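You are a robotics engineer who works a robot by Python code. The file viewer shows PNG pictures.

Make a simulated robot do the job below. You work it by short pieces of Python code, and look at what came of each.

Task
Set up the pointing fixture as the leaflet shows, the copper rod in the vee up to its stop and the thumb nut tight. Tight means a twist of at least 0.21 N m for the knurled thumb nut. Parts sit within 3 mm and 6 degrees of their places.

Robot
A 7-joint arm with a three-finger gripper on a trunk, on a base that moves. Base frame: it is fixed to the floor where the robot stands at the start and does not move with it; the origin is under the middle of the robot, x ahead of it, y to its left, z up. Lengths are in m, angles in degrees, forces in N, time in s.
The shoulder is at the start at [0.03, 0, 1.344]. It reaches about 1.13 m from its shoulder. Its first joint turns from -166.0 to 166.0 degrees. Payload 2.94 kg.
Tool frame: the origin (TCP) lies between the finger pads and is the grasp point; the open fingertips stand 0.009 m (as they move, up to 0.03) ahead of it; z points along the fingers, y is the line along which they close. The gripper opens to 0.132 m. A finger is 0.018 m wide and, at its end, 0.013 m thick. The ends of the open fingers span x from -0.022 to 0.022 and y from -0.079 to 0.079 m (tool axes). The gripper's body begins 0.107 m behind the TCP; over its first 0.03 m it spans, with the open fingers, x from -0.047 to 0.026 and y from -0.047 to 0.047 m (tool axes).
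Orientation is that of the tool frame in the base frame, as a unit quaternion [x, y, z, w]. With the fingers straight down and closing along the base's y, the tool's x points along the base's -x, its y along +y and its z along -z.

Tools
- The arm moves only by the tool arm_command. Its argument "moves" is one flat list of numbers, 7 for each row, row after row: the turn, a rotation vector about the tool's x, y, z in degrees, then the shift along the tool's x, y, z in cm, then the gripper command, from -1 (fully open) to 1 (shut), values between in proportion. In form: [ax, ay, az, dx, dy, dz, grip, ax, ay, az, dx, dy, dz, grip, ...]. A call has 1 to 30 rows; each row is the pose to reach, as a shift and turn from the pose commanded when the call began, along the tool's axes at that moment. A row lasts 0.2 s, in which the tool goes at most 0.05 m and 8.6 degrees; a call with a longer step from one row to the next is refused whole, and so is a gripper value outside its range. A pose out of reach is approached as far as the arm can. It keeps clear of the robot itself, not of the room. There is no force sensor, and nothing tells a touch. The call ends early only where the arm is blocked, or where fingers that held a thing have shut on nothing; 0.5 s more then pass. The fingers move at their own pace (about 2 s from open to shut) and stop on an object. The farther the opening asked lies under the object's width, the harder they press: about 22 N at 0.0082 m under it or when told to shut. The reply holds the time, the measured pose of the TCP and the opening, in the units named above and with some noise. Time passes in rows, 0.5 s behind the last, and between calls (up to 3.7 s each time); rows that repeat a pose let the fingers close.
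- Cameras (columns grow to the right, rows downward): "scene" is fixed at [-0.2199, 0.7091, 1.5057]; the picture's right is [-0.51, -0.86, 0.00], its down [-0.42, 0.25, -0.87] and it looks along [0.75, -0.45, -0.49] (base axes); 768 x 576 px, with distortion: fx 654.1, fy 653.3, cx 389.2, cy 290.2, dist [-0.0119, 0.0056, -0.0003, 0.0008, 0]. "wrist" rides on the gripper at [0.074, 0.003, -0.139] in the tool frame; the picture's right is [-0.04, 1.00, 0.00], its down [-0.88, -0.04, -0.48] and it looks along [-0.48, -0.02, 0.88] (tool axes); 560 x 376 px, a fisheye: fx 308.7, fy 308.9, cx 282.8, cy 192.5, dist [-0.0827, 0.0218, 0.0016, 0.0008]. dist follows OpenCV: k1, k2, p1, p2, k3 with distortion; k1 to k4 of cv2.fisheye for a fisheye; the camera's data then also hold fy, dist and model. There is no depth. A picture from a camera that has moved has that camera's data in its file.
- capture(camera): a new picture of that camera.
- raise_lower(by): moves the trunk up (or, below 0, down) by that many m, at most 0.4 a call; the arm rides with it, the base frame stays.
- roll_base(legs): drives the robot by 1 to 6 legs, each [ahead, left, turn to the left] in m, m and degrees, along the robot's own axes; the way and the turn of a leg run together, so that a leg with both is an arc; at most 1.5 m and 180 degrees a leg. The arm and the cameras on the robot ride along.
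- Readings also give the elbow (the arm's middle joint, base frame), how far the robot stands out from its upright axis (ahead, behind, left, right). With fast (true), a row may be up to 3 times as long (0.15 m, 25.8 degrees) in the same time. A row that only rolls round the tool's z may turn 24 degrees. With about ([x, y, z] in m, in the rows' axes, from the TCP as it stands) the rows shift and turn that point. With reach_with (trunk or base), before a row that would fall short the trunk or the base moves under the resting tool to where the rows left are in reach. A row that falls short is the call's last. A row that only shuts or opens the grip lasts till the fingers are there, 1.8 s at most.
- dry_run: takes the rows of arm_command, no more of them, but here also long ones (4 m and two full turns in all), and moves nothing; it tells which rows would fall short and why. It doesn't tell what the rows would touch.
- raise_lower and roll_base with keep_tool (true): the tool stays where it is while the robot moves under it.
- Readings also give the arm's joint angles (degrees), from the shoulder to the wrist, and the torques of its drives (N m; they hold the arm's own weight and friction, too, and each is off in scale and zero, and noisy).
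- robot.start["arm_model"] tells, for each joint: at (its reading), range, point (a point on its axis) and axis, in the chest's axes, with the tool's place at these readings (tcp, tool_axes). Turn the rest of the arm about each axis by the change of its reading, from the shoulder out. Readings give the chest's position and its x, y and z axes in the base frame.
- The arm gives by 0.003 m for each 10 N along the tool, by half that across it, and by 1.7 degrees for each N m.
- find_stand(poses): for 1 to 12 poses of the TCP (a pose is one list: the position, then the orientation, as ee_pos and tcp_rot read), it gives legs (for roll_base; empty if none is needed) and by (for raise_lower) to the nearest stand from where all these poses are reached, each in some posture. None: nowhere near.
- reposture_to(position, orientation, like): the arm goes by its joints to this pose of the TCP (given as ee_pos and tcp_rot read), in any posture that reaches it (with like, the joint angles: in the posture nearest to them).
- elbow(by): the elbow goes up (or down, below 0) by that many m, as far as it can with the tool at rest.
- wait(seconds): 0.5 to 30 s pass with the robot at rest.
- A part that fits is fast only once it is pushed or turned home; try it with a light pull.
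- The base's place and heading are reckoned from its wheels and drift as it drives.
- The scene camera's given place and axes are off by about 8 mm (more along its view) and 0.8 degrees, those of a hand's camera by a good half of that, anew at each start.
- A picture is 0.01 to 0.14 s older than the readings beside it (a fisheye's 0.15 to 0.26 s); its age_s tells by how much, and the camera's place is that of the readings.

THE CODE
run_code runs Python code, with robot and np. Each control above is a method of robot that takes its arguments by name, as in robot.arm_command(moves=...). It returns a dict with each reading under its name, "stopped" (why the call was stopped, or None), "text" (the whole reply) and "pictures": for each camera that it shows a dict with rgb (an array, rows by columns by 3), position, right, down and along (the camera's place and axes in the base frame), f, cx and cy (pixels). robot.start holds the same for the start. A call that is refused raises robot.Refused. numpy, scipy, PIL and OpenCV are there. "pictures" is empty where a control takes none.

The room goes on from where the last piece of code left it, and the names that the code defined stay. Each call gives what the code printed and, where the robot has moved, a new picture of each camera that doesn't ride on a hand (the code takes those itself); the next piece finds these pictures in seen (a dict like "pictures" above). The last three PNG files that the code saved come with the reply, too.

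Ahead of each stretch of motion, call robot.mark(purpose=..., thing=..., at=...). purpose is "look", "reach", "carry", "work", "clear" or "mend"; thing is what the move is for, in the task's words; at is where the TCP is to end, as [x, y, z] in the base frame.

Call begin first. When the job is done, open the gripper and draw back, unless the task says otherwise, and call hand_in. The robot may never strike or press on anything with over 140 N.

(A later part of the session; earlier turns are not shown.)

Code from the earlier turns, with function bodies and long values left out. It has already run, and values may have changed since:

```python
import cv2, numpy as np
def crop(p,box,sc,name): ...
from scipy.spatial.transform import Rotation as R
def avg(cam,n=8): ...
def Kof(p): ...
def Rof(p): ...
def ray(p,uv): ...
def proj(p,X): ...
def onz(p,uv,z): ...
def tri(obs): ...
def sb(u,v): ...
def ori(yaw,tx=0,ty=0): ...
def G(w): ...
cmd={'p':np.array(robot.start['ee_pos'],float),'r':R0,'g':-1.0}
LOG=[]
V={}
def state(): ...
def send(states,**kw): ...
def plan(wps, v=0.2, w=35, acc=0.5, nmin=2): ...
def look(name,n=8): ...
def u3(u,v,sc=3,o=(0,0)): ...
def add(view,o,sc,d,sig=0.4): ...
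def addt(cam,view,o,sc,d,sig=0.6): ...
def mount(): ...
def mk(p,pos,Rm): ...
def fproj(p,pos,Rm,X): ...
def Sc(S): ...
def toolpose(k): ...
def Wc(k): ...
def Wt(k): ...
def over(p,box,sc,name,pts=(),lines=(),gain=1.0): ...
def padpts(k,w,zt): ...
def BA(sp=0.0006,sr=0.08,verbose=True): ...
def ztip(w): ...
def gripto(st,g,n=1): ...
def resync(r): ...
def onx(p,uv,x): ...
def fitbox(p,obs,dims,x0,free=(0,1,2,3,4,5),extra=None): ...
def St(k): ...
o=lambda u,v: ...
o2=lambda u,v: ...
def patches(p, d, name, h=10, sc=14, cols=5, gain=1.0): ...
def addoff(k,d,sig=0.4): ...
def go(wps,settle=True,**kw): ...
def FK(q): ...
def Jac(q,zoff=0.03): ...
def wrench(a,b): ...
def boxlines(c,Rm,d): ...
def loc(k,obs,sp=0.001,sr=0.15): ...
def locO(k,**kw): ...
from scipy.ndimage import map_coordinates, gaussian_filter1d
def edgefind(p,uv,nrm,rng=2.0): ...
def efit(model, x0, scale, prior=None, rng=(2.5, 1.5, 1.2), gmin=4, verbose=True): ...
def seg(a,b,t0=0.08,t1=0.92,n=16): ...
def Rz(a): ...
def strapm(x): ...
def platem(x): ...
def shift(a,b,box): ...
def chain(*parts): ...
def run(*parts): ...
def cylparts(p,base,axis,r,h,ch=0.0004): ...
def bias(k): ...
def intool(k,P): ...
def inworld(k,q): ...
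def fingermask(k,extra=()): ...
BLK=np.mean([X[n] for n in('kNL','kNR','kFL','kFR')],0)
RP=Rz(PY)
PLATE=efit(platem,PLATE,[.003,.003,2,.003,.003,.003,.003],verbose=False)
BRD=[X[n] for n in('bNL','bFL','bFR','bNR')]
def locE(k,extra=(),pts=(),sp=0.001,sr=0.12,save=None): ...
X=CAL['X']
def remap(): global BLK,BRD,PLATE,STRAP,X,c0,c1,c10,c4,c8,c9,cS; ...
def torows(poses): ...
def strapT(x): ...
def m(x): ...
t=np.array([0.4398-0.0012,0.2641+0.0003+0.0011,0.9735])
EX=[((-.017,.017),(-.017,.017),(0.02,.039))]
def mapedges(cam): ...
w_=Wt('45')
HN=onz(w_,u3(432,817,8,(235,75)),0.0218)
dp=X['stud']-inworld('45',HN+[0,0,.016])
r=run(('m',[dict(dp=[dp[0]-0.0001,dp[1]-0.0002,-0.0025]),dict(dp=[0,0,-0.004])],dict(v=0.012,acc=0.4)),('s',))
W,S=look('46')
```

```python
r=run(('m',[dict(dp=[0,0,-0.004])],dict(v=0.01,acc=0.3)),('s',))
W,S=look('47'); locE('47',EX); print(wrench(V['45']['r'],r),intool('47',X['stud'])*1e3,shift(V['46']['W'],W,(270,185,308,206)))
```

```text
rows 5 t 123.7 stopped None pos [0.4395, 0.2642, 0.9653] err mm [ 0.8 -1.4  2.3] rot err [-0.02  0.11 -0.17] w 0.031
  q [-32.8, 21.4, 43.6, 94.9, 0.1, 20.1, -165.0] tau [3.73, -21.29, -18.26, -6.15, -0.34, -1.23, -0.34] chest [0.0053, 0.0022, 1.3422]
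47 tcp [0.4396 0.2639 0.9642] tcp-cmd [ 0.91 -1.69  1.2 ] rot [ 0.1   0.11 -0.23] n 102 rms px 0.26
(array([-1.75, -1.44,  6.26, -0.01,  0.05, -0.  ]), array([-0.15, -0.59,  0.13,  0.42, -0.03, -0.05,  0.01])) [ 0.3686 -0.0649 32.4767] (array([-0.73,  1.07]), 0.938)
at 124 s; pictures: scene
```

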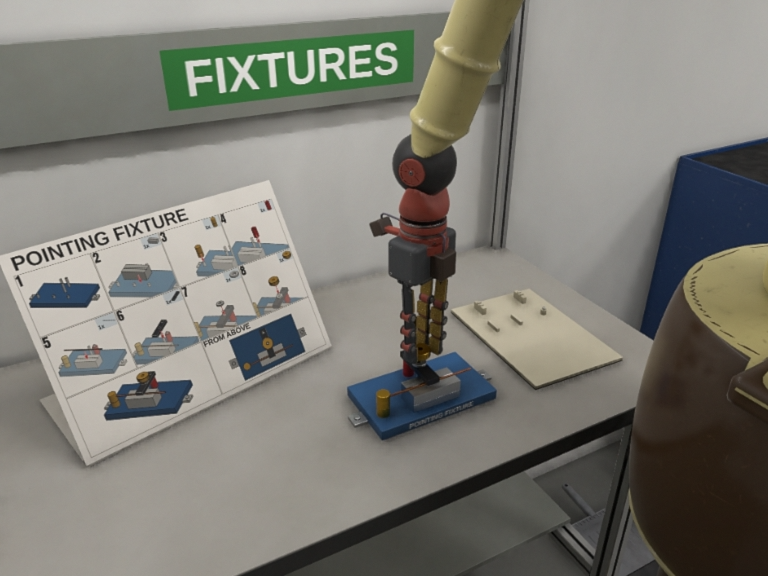

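```python
crop(np.hstack([V[k]['W']['rgb'][130:215,250:330] for k in('46','47')]),(0,0,160,85),9,'a.png')
crop(np.clip(np.hstack([V[k]['S']['rgb'][330:375,398:443] for k in('46','47')])*1.5,0,255).astype(np.uint8),(0,0,90,45),16,'b.png')
```

```text
at 124 s; pictures: a.png, b.png
```

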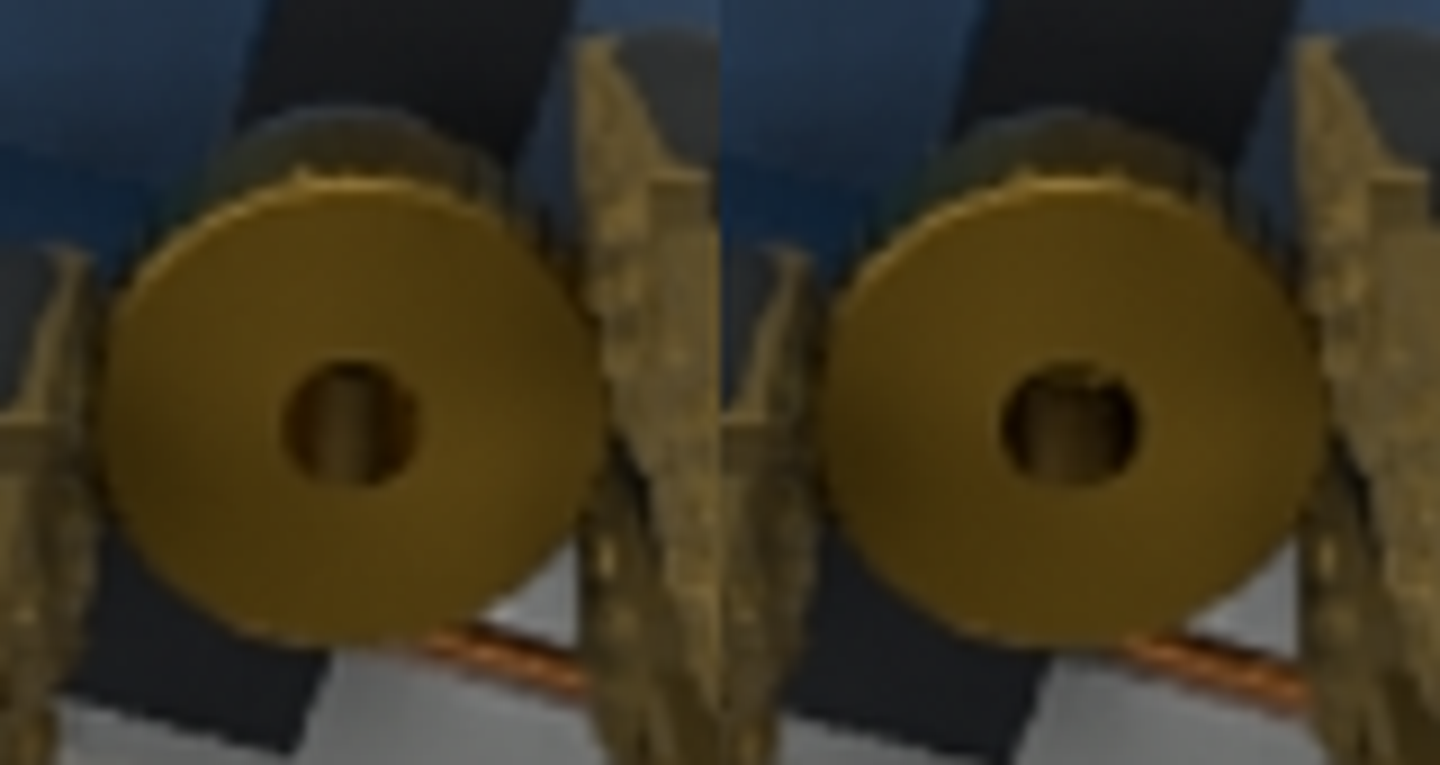

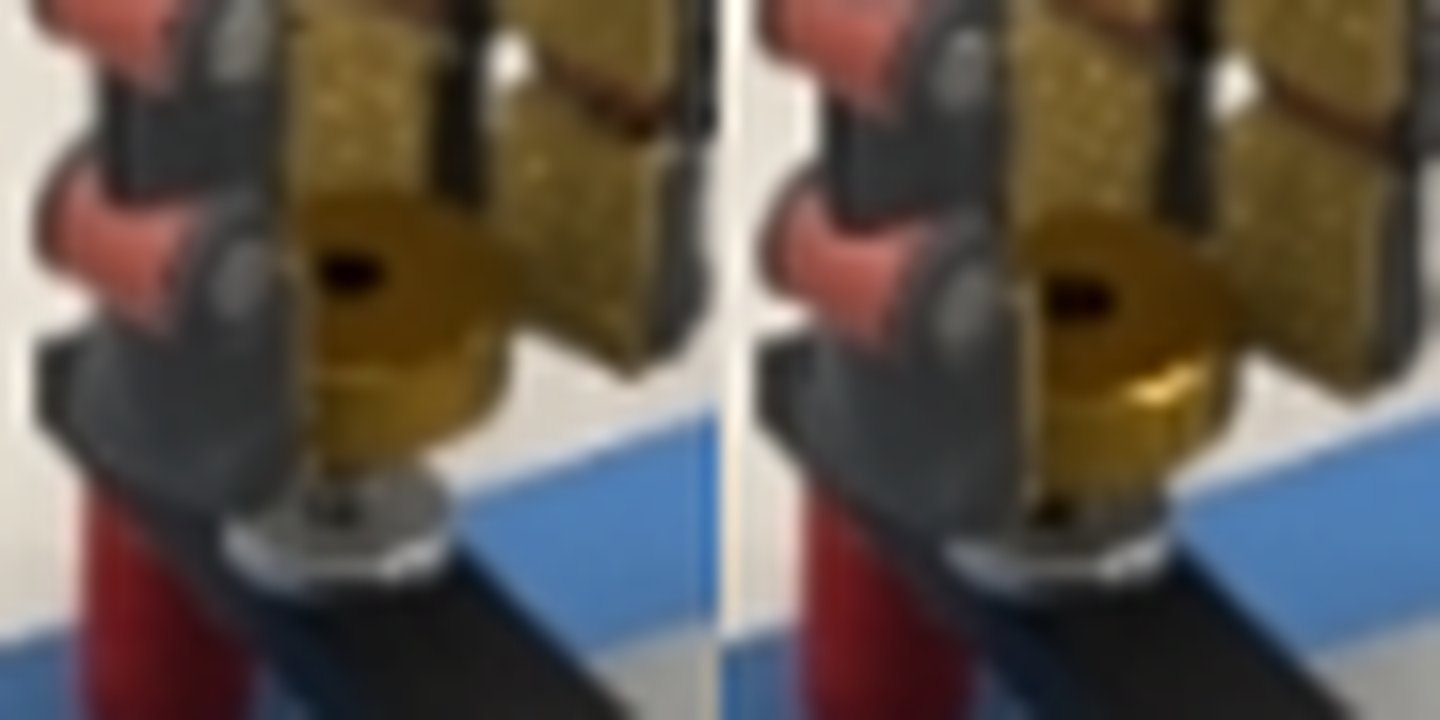

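```python
AX=cmd['p'][:2]+cmd['r'].apply([0,0.00036,0])[:2]
def roll(y1,z1,g=None,step=20.0):
    s=state(); y0=s[3]; n=int(np.ceil(abs(y1-y0)/step))+2
    w=np.ones(n); w[0]=w[-1]=0.35; w[1]=w[-2]=0.8; u=np.cumsum(w)/w.sum(); out=[]
    e0=s[:2]+ori(y0).apply([0,0.00036,0])[:2]-AX
    for a in u:
        q=s.copy(); q[3]=y0+a*(y1-y0); q[2]=s[2]+a*(z1-s[2]); q[:2]=AX+e0*(1-a)-ori(q[3]).apply([0,0.00036,0])[:2]
        if g is not None: q[6]=g
        out.append(q)
    return out
robot.mark(purpose='work',thing='thumb nut',at=[0.4398,0.2641,0.958])
try:
    r=send(roll(-128,cmd['p'][2]-0.0012))
    if r['stopped']: print(r['text']); resync(r)
    W,S=look('48'); locE('48',EX,save='a.png'); print(wrench(V['45']['r'],r),intool('48',X['stud'])*1e3)
    over(Sc(S),(390,320,450,380),12,'c.png',[X['stud']],gain=1.3)
except robot.Refused as e: print('refused',e)
```

```text
rows 19 t 127.9 stopped None pos [0.44, 0.264, 0.9634] err mm [ 1.5 -1.5  1.6] rot err [-0.15  0.05  0.1 ] w 0.031
  q [-32.9, 21.4, 43.6, 95.0, -0.1, 19.9, 160.9] tau [2.32, -23.14, -18.98, -6.2, -0.18, -1.32, -0.31] chest [0.0059, 0.0031, 1.3419]
48 tcp [0.4396 0.2636 0.963 ] tcp-cmd [ 1.06 -1.84  1.19] rot [0.12 0.11 3.93] n 142 rms px 1.55
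(array([-0.48, -3.34,  3.99, -0.01,  0.11, -0.01]), array([-0.46, -1.3 ,  0.36,  0.81, -0.09, -0.09,  0.05])) [ 0.5558  0.0512 31.2624]
at 128 s; pictures: scene, a.png, c.png
```

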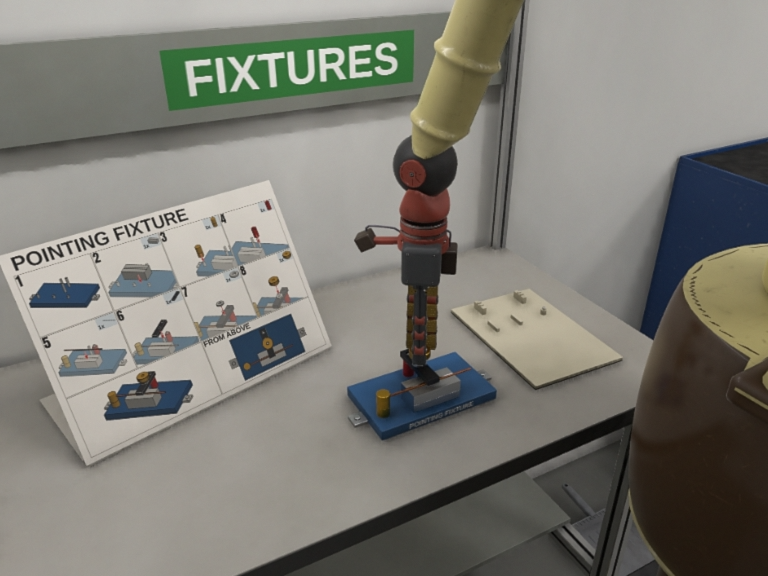

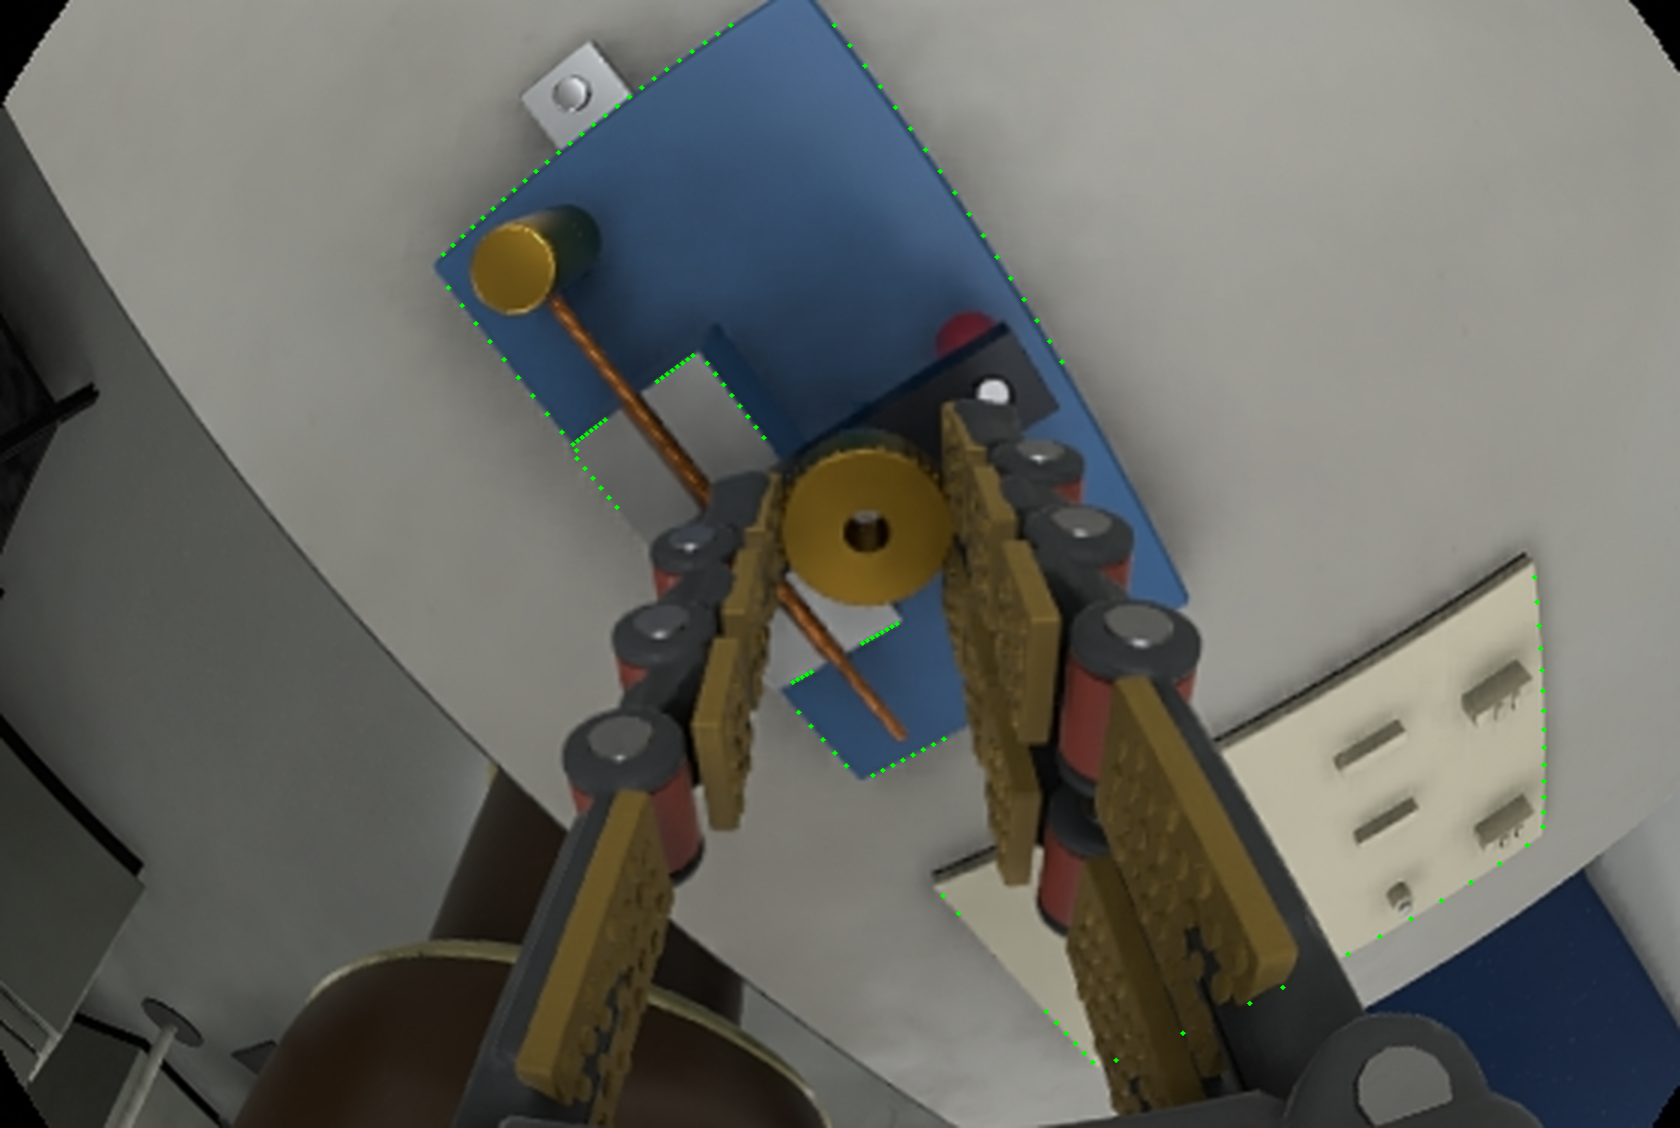

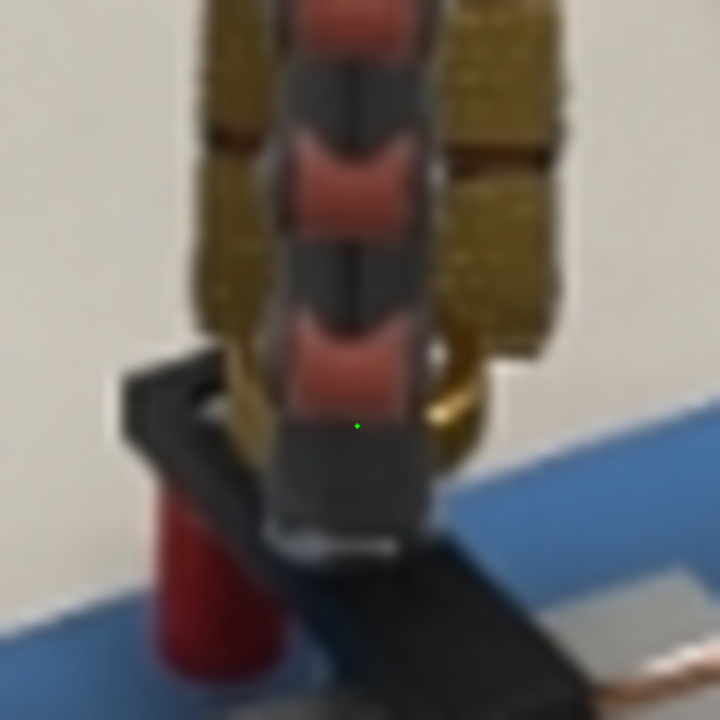

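```python
crop(V['48']['W'],(150,60,220,130),12,'b.png')
AX=AX+[0,-0.0004]
def stroke(name,zgrip,dz=0.0014,y1=-128,step=22):
    r=send(gripto([],G(0.041))+roll(198,zgrip,G(0.041),22)); 
    if r['stopped']: print(r['text']); resync(r); return r
    V[name+'b']={'W':avg('wrist',3),'S':avg('scene',6),'state':state(),'r':LOG[-1][1]}
    st=roll(y1,zgrip-dz,1.0,step)
    r=send(gripto([],1.0)+st)
    if r['stopped']: print(r['text']); resync(r)
    look(name); locE(name,EX,sr=0.5); print(wrench(V[name+'b']['r'],r)); return r
r=stroke('49',0.9628)
crop(np.hstack([V[k]['W']['rgb'][130:215,250:330] for k in('48','49')]),(0,0,160,85),8,'a.png')
```

```text
rows 18 t 132.5 stopped None pos [0.4399, 0.2641, 0.9629] err mm [ 1.2 -1.1  0.1] rot err [-0.17  0.32 -0.05] w 0.041
  q [-32.8, 21.2, 44.0, 94.7, 0.2, 20.1, -165.4] tau [3.63, -23.21, -17.82, -4.63, -0.28, -0.71, -0.16] chest [0.0055, 0.0042, 1.3417]
rows 18 t 137.1 stopped None pos [0.4394, 0.2638, 0.9609] err mm [ 0.9 -1.3 -0.5] rot err [-0.05  0.1   0.05] w 0.0308
  q [-32.7, 21.5, 44.0, 94.7, 0.3, 19.7, 160.4] tau [3.65, -23.79, -19.86, -6.9, -0.45, -1.06, -0.3] chest [0.0051, 0.0042, 1.3417]
49 tcp [0.4398 0.2639 0.9606] tcp-cmd [ 1.3  -1.2  -0.84] rot [0.21 0.19 3.64] n 139 rms px 0.4
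(array([-1.67, -0.66, -2.09,  0.05, -0.08, -0.14]), array([-0.01,  1.06, -0.21, -0.8 , -0.  ,  0.09,  0.  ]))
at 137 s; pictures: scene, b.png, a.png
```

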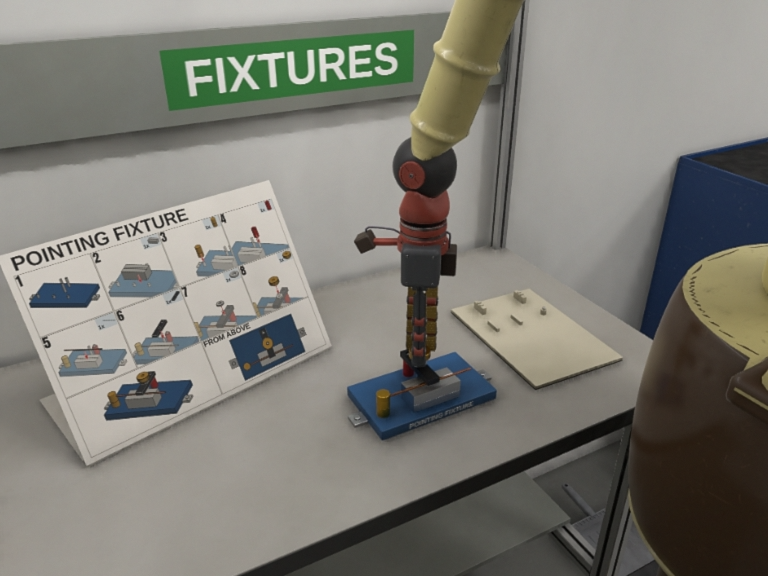

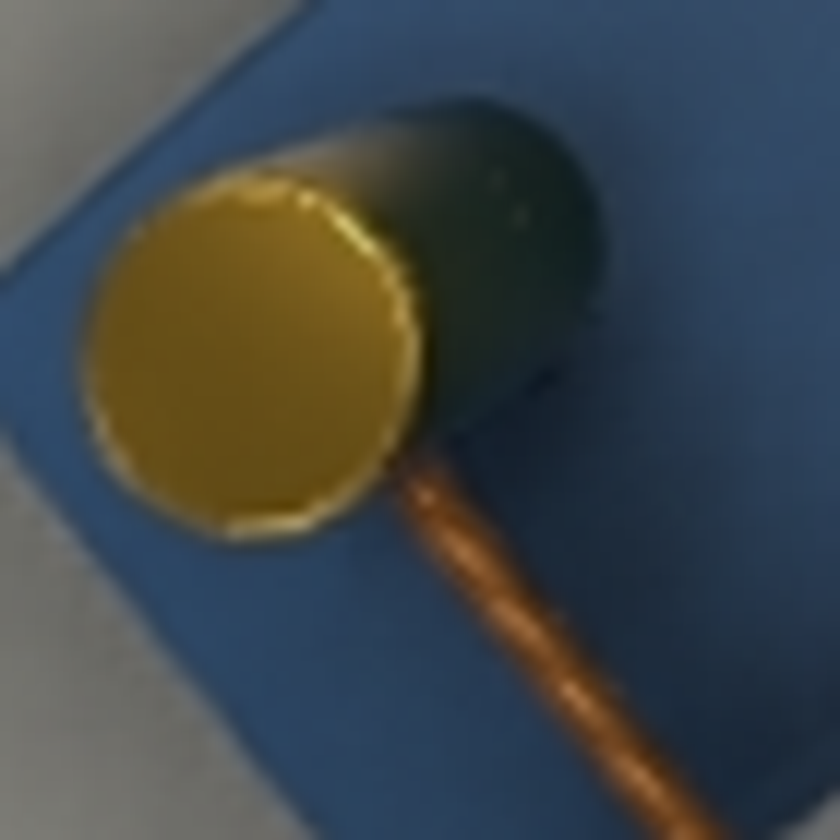

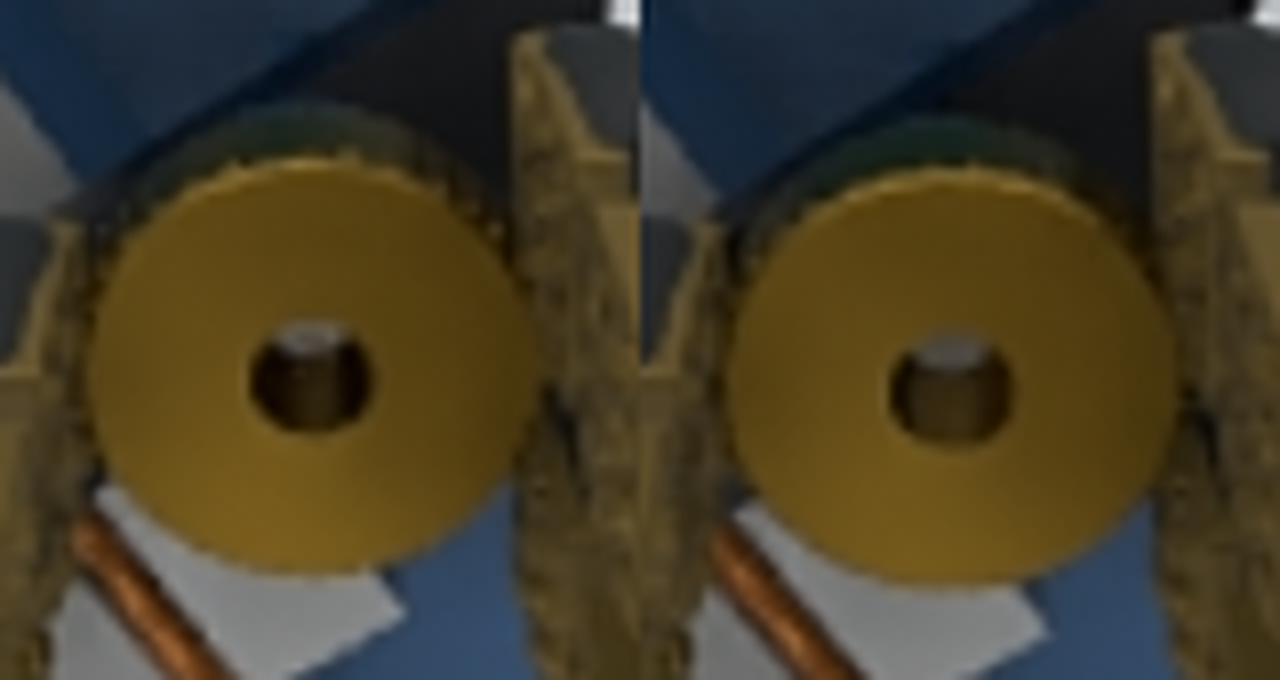

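```python
r=stroke('50',0.9614)
def nutz(k):
    p=Sc(V[k]['S']); g=p['rgb'].astype(float)[...,0]; zs=np.arange(0.932,0.952,0.0001); uv=proj(p,np.c_[np.full(len(zs),X['stud'][0]),np.full(len(zs),X['stud'][1]),zs])
    v=sum(map_coordinates(g,[uv[:,1],uv[:,0]+d],order=3) for d in(-.5,0,.5,1)); return round(zs[gaussian_filter1d(v,8).argmin()],4)
print([(k,nutz(k)) for k in('46','47','49b','50b')])
crop(np.clip(np.hstack([V[k]['S']['rgb'][330:375,398:443] for k in('47','49b','50b')])*1.5,0,255).astype(np.uint8),(0,0,135,45),11,'b.png')
crop(np.hstack([V[k]['W']['rgb'][130:215,250:330] for k in('49','50')]),(0,0,160,85),7,'a.png')
```

```text
rows 18 t 141.5 stopped None pos [0.4405, 0.266, 0.9615] err mm [1.8 0.8 0.1] rot err [ 0.36 -0.06 -0.05] w 0.0413
  q [-32.7, 21.0, 44.5, 94.5, 0.8, 19.6, -166.0] tau [3.47, -23.33, -17.74, -4.91, -0.14, -0.8, -0.26] chest [0.0055, 0.0042, 1.3417]
rows 18 t 146.1 stopped None pos [0.4398, 0.2646, 0.9601] err mm [ 1.3 -0.5  0.1] rot err [0.1  0.05 0.1 ] w 0.0307
  q [-32.7, 21.4, 44.5, 94.2, 0.6, 19.7, 160.1] tau [3.5, -23.73, -19.56, -6.32, -0.39, -0.99, -0.24] chest [0.005, 0.0042, 1.3417]
50 tcp [0.44   0.264  0.9591] tcp-cmd [ 1.54 -1.1  -0.89] rot [0.3  0.23 3.25] n 138 rms px 0.34
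(array([-1.45,  0.4 , -2.13,  0.07, -0.02, -0.03]), array([-0.49,  0.98, -0.4 , -0.41, -0.1 ,  0.06,  0.05]))
[('46', np.float64(0.9469)), ('47', np.float64(0.9439)), ('49b', np.float64(0.9429)), ('50b', np.float64(0.9417))]
at 146 s; pictures: scene, b.png, a.png
```

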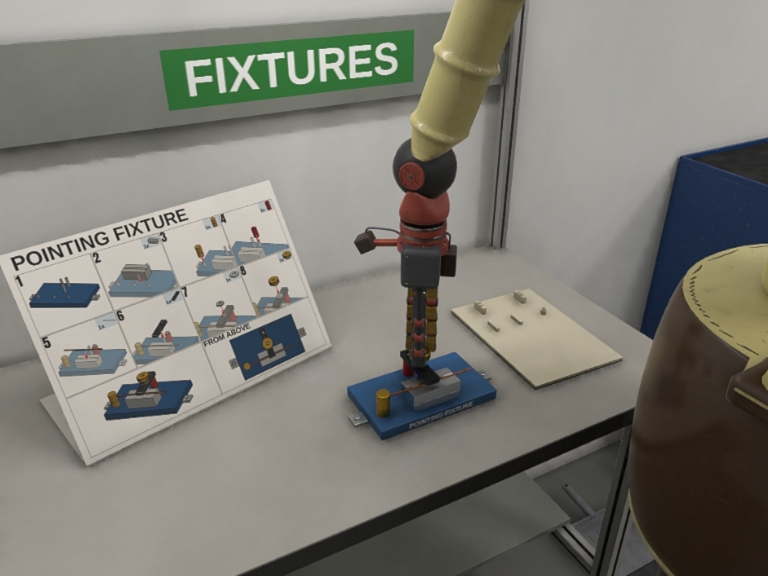

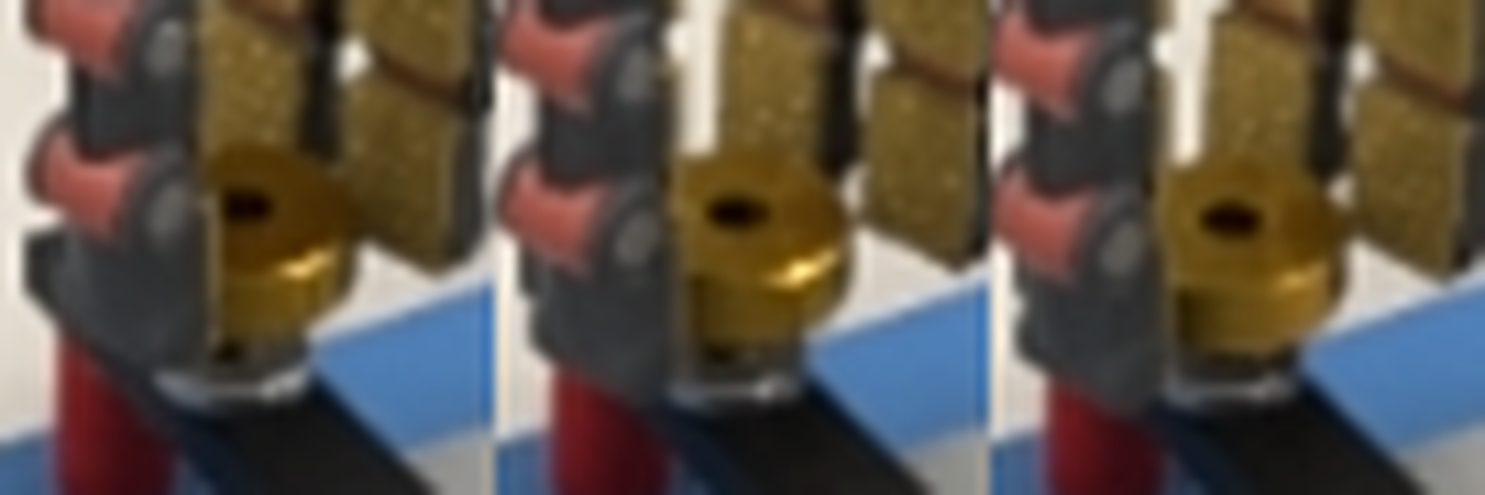

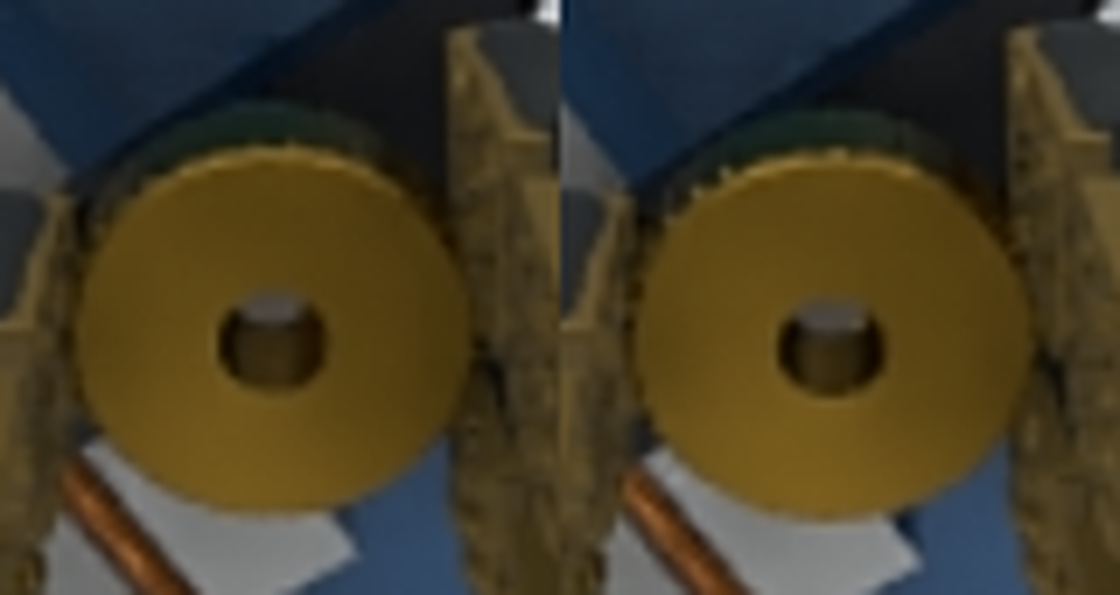

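```python
r=stroke('51',0.9607,dz=0.0012)
print([(k,nutz(k)) for k in('50b','51b')])
crop(np.clip(np.hstack([V[k]['S']['rgb'][330:375,398:443] for k in('50b','51b')])*1.5,0,255).astype(np.uint8),(0,0,90,45),11,'b.png')
crop(np.hstack([V[k]['W']['rgb'][130:215,250:330] for k in('50','51')]),(0,0,160,85),6,'a.png')
```

```text
rows 18 t 150.8 stopped None pos [0.4401, 0.2649, 0.9614] err mm [ 1.4 -0.3  0.7] rot err [0.23 0.04 0.06] w 0.0413
  q [-32.7, 20.7, 45.3, 93.9, 0.7, 19.7, -166.1] tau [2.82, -23.26, -18.06, -5.26, -0.42, -0.61, -0.18] chest [0.0056, 0.0041, 1.3417]
rows 18 t 155.4 stopped None pos [0.4402, 0.2647, 0.9608] err mm [ 1.7 -0.4  1.3] rot err [ 0.05 -0.1  -0.3 ] w 0.0307
  q [-32.7, 21.2, 44.6, 94.3, 0.2, 19.4, 160.9] tau [3.48, -21.41, -17.9, -5.22, -0.54, -0.53, -0.33] chest [0.0045, 0.0044, 1.3429]
51 tcp [0.44   0.2637 0.9592] tcp-cmd [ 1.53 -1.4  -0.3 ] rot [0.26 0.08 4.18] n 119 rms px 0.58
(array([-0.55,  0.72,  1.67, -0.  , -0.06, -0.12]), array([ 0.34,  1.02, -0.52, -0.27,  0.07,  0.05, -0.03]))
[('50b', np.float64(0.9417)), ('51b', np.float64(0.9407))]
at 155 s; pictures: scene, b.png, a.png
```

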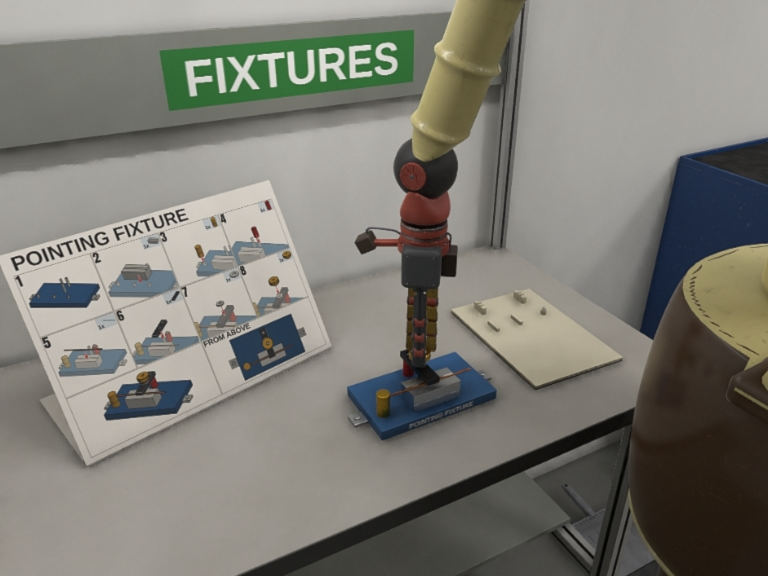

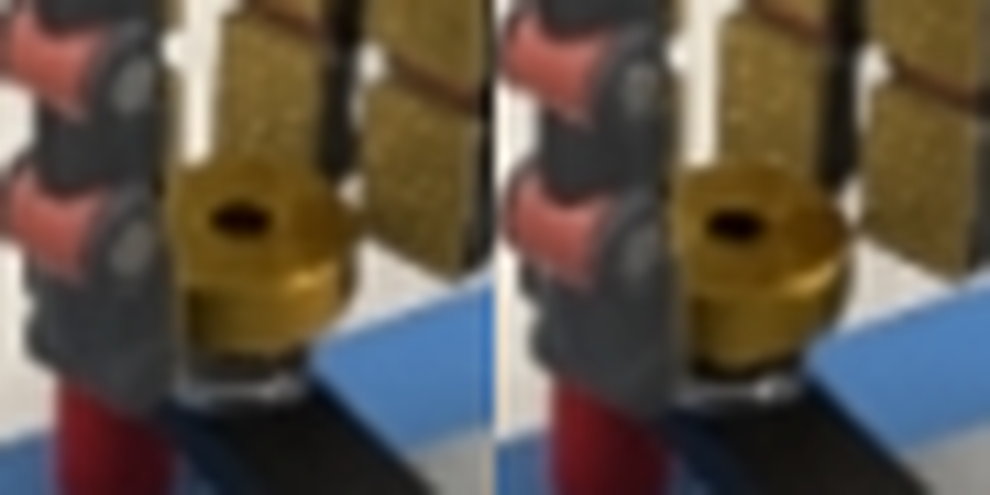

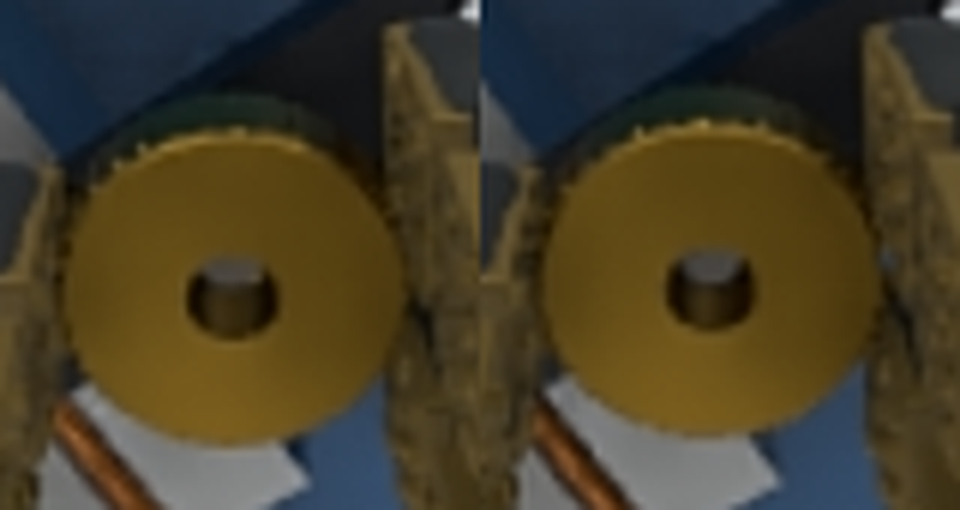

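```python
r=stroke('52',0.9592,dz=0.0012)
print([(k,nutz(k)) for k in('51b','52b')])
crop(np.clip(np.hstack([V[k]['S']['rgb'][330:375,398:443] for k in('51b','52b')])*1.5,0,255).astype(np.uint8),(0,0,90,45),11,'b.png')
crop(np.hstack([V[k]['W']['rgb'][130:215,250:330] for k in('51','52')]),(0,0,160,85),6,'a.png')
```

```text
rows 18 t 159.8 stopped None pos [0.4416, 0.2642, 0.9591] err mm [ 2.9 -1.  -0.1] rot err [0.11 0.02 0.19] w 0.0416
  q [-32.7, 21.1, 45.1, 93.9, 0.5, 19.5, -166.0] tau [3.47, -23.76, -18.41, -4.86, -0.38, -0.58, -0.27] chest [0.005, 0.0035, 1.3429]
rows 18 t 164.5 stopped None pos [0.4398, 0.2643, 0.9589] err mm [ 1.3 -0.8  0.9] rot err [ 0.1   0.05 -0.15] w 0.0311
  q [-32.7, 21.2, 45.1, 93.8, 0.4, 19.7, 160.4] tau [4.07, -23.25, -19.31, -5.1, -0.4, -0.68, -0.19] chest [0.0049, 0.0035, 1.3429]
52 tcp [0.4401 0.2634 0.9575] tcp-cmd [ 1.59 -1.65 -0.49] rot [0.24 0.24 0.83] n 139 rms px 0.2
(array([-0.92,  0.62, -0.2 ,  0.01, -0.02,  0.08]), array([ 0.02,  0.77, -0.57,  0.07,  0.  ,  0.01, -0.  ]))
[('51b', np.float64(0.9407)), ('52b', np.float64(0.9395))]
at 164 s; pictures: scene, b.png, a.png
```

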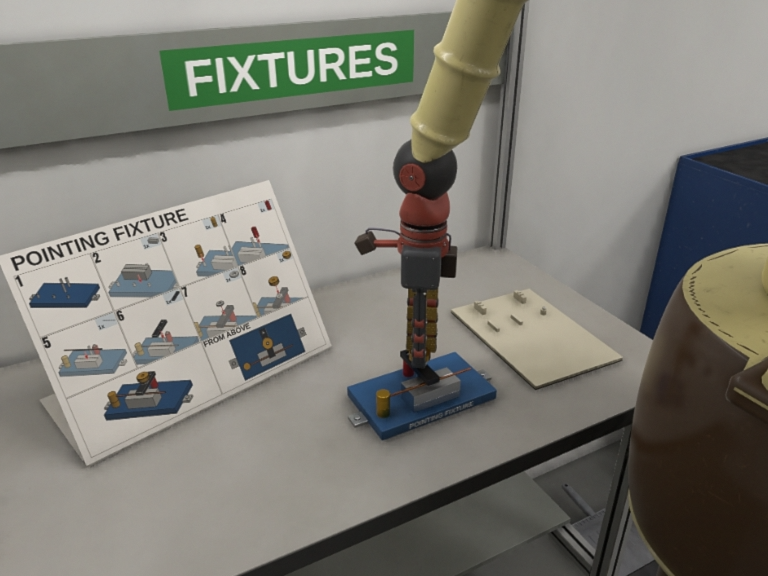

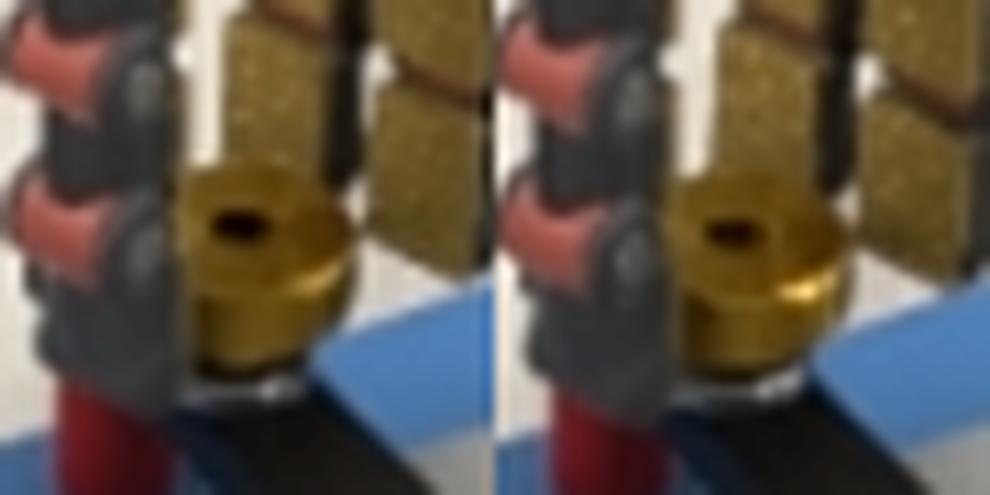

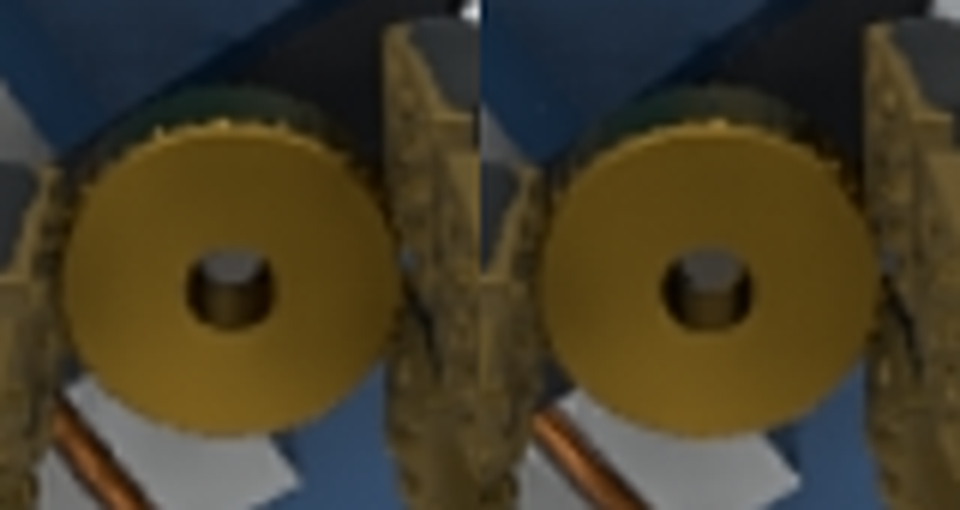

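```python
tau0=np.array([l['joint torques'][6] for s_,l in LOG]); T0=np.median(tau0); print('baseline',T0,tau0.std())
def stroke2(name,zgrip,ys):
    r=send(gripto([],G(0.041))+roll(198,zgrip,G(0.041),22))
    if r['stopped']: print(r['text']); resync(r); return r
    V[name+'b']={'W':avg('wrist',3),'S':avg('scene',6),'state':state(),'r':LOG[-1][1]}; print('nutz',nutz(name+'b'))
    for i,y in enumerate(ys):
        r=send((gripto([],1.0) if i==0 else [])+roll(y,zgrip-(198-y)/360*0.00125,1.0,20))
        k=name+str(i); look(k); print(k,'twist',round(r['joint torques'][6]-T0,2))
        if r['stopped']: print(r['text']); resync(r); break
        if r['joint torques'][6]-T0>0.16: break
    crop(V[k]['W'],(0,0,560,376),2,'a.png'); return r
r=stroke2('53',0.9580,[35,-128])
```

```text
baseline -0.25 0.06321197536555628
rows 18 t 168.9 stopped None pos [0.4404, 0.2638, 0.9599] err mm [ 1.7 -1.4  1.9] rot err [-0.15  0.21  0.06] w 0.0415
  q [-32.7, 21.2, 45.1, 93.8, -0.1, 19.7, -165.3] tau [3.73, -23.55, -18.46, -4.89, -0.26, -0.61, -0.24] chest [0.005, 0.0036, 1.3429]
nutz 0.9383
rows 12 t 172.5 stopped None pos [0.4402, 0.2631, 0.9578] err mm [ 1.2 -1.5  0.4] rot err [ 0.11  0.03 -0.09] w 0.0307
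  q [-32.6, 21.4, 44.9, 94.0, 0.4, 19.3, -2.8] tau [3.82, -23.56, -18.59, -6.35, -0.38, -0.78, -0.2] chest [0.0046, 0.0039, 1.3429]
530 twist 0.05
rows 11 t 175.1 stopped None pos [0.4398, 0.2631, 0.9573] err mm [ 1.3 -2.   0.4] rot err [0.   0.   0.21] w 0.0307
  q [-32.7, 21.6, 44.7, 94.0, 0.3, 19.5, 160.2] tau [4.91, -23.2, -19.1, -5.32, -0.48, -0.59, -0.06] chest [0.0051, 0.0053, 1.3425]
531 twist 0.19
at 175 s; pictures: scene, a.png
```

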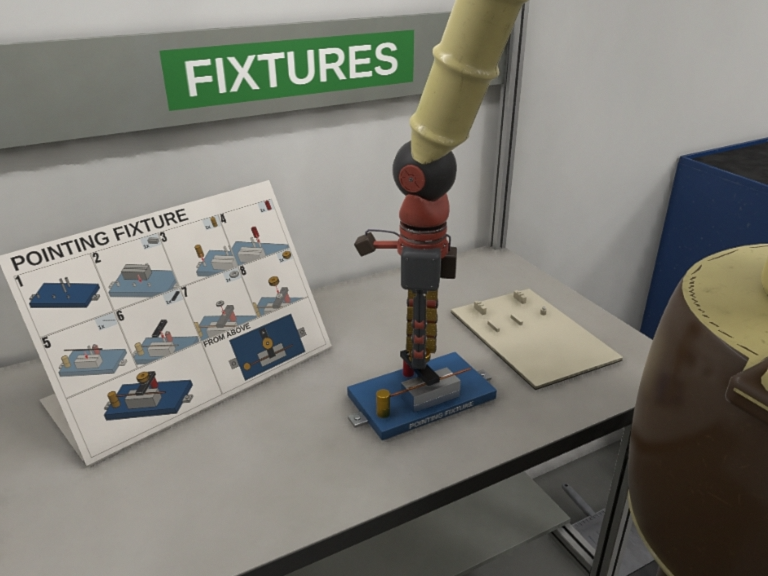

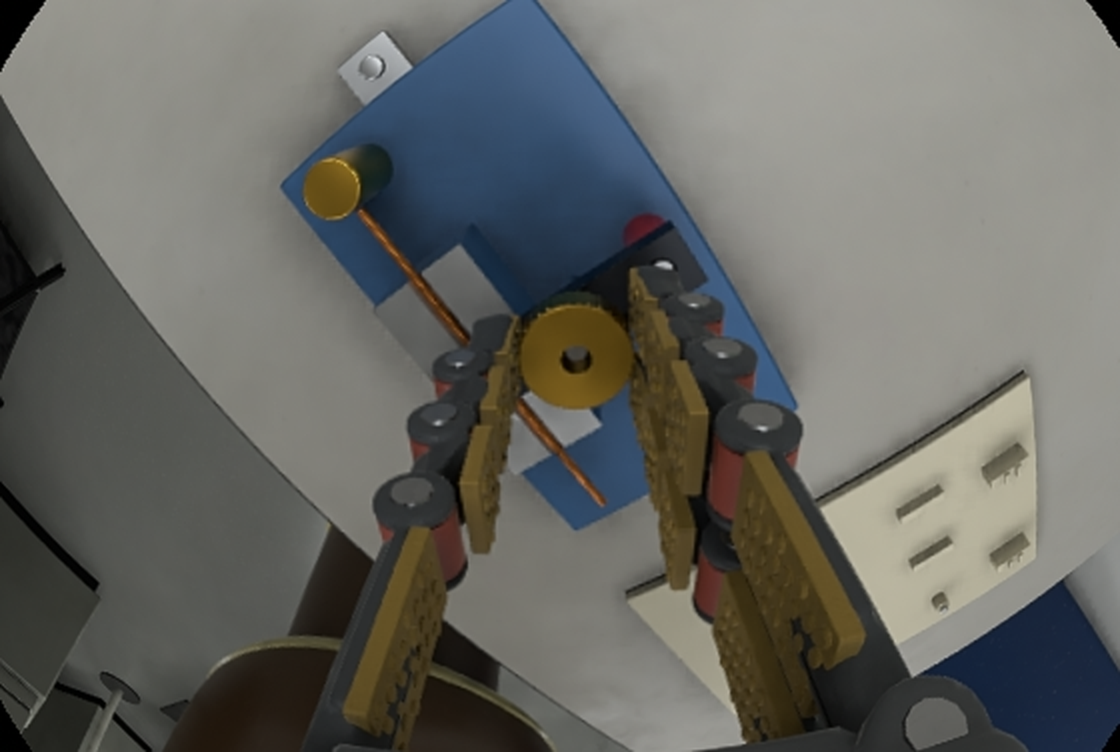

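```python
def twist(n=3):
    t=[LOG[-1][1]['joint torques'][6]]+[robot.wait(seconds=0.5)['joint torques'][6] for _ in range(n)]; print('twist',np.round(np.array(t)-T0,2),'mean',round(np.mean(t)-T0,3))
twist(3)
```

```text
twist [0.19 0.12 0.15 0.04] mean 0.125
at 177 s; pictures: scene
```

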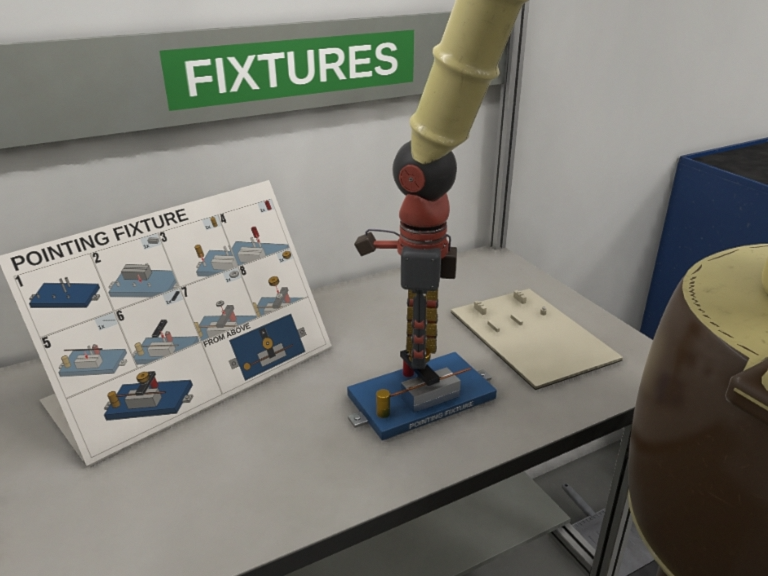

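```python
r=send(gripto([],G(0.041))+roll(10,0.9567,G(0.041),22))
look('54b')
r=send(gripto([],1.0,2)+roll(-40,0.9565,1.0,8))
if r['stopped']: print(r['text']); resync(r)
W,S=look('54'); twist(2); crop(W,(0,0,560,376),2,'a.png')
```

```text
rows 10 t 179.4 stopped None pos [0.4406, 0.2644, 0.9573] err mm [ 1.8 -0.1  0.6] rot err [-0.11 -0.01  0.33] w 0.0413
  q [-32.7, 21.5, 44.9, 93.8, 0.3, 19.5, 22.1] tau [2.91, -22.21, -17.94, -4.93, -0.41, -0.6, -0.18] chest [0.0055, 0.0041, 1.3423]
rows 11 t 182.7 stopped None pos [0.4404, 0.2641, 0.9575] err mm [ 1.9 -0.5  1. ] rot err [-0.33 -0.24  0.38] w 0.0306
  q [-32.9, 21.5, 44.9, 94.1, -0.9, 19.2, 73.5] tau [3.49, -22.29, -16.66, -3.24, 0.33, -0.37, -0.35] chest [0.0055, 0.0041, 1.3423]
twist [-0.1   0.22  0.16] mean 0.093
at 184 s; pictures: scene, a.png
```

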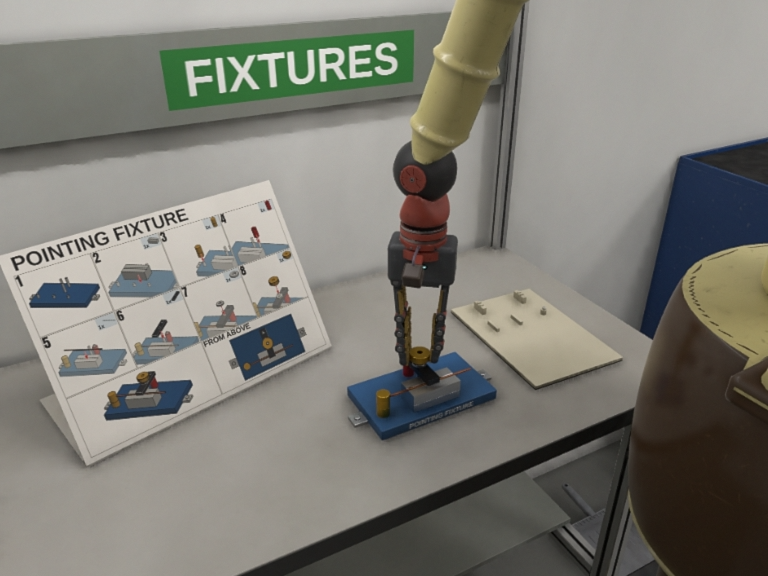

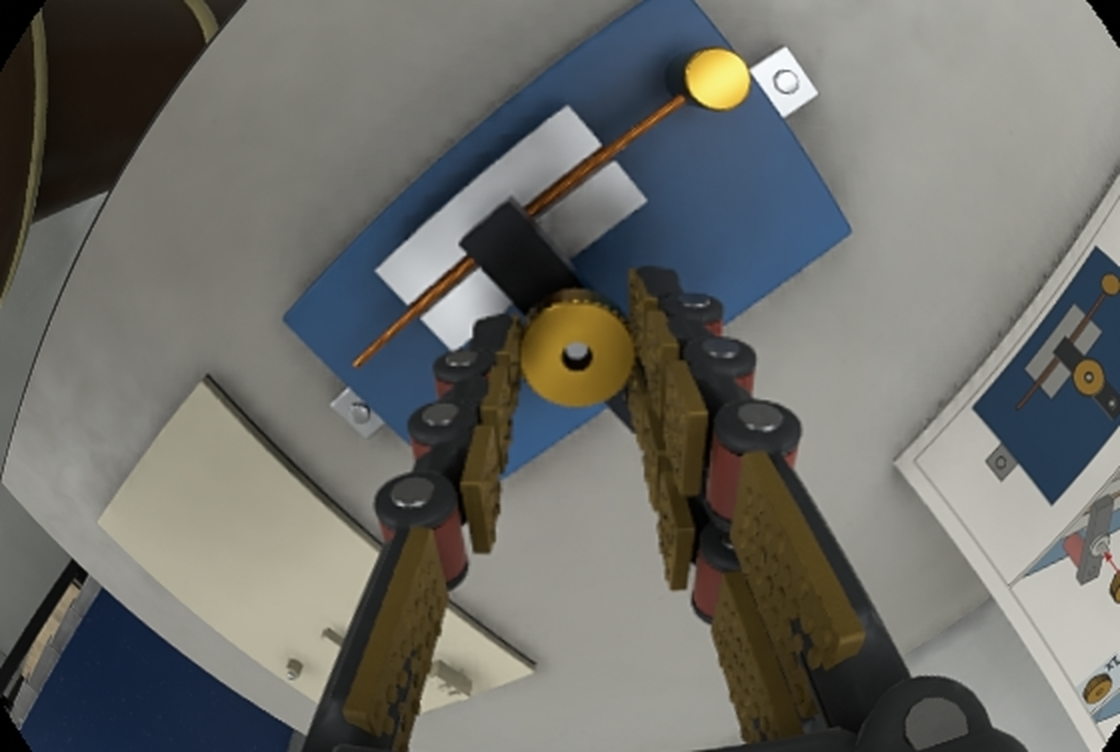

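```python
r=send(roll(-92.3,0.9564,1.0,8))
if r['stopped']: print(r['text']); resync(r)
W,S=look('55')
def twist(n=3):
    rs=[LOG[-1][1]]+[robot.wait(seconds=0.5) for _ in range(n)]
    for q in rs: print('  twist',round(q['joint torques'][6]-T0,2),'lag',(R.from_quat(q['tcp_rot'])*cmd['r'].inv()).as_rotvec(degrees=True).round(2),q['joint angles'][4:],q['joint torques'],q['gripper_width'])
twist(2); W,S=look('55w'); locE('55w',EX,sr=0.5); crop(W,(0,0,560,376),2,'a.png')
crop(np.hstack([V[k]['W']['rgb'][135:210,252:326] for k in('54','55w')]),(0,0,148,75),10,'b.png')
print(nutz('54b'),nutz('54'))
```

```text
rows 9 t 185.9 stopped None pos [0.4402, 0.2646, 0.9567] err mm [ 1.8 -0.3  0.3] rot err [0.   0.   0.36] w 0.0306
  q [-32.7, 21.5, 44.8, 94.1, 0.5, 19.2, 124.2] tau [3.79, -22.93, -17.52, -4.54, -0.45, -0.24, -0.09] chest [0.0059, 0.0046, 1.3423]
  twist 0.16 lag [0.   0.   0.36] [0.5, 19.2, 124.2] [3.79, -22.93, -17.52, -4.54, -0.45, -0.24, -0.09] 0.0306
  twist 0.16 lag [0.   0.   0.19] [0.5, 19.2, 124.3] [3.13, -23.91, -17.9, -3.43, -0.43, -0.28, -0.09] 0.0306
  twist 0.07 lag [0.   0.   0.19] [0.5, 19.2, 124.3] [4.62, -23.4, -17.78, -4.01, -0.36, -0.27, -0.18] 0.0306
55w tcp [0.4401 0.2643 0.9557] tcp-cmd [ 1.67 -0.56 -0.74] rot [0.29 0.09 0.29] n 129 rms px 0.24
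0.9373 0.9375
at 187 s; pictures: scene, a.png, b.png
```

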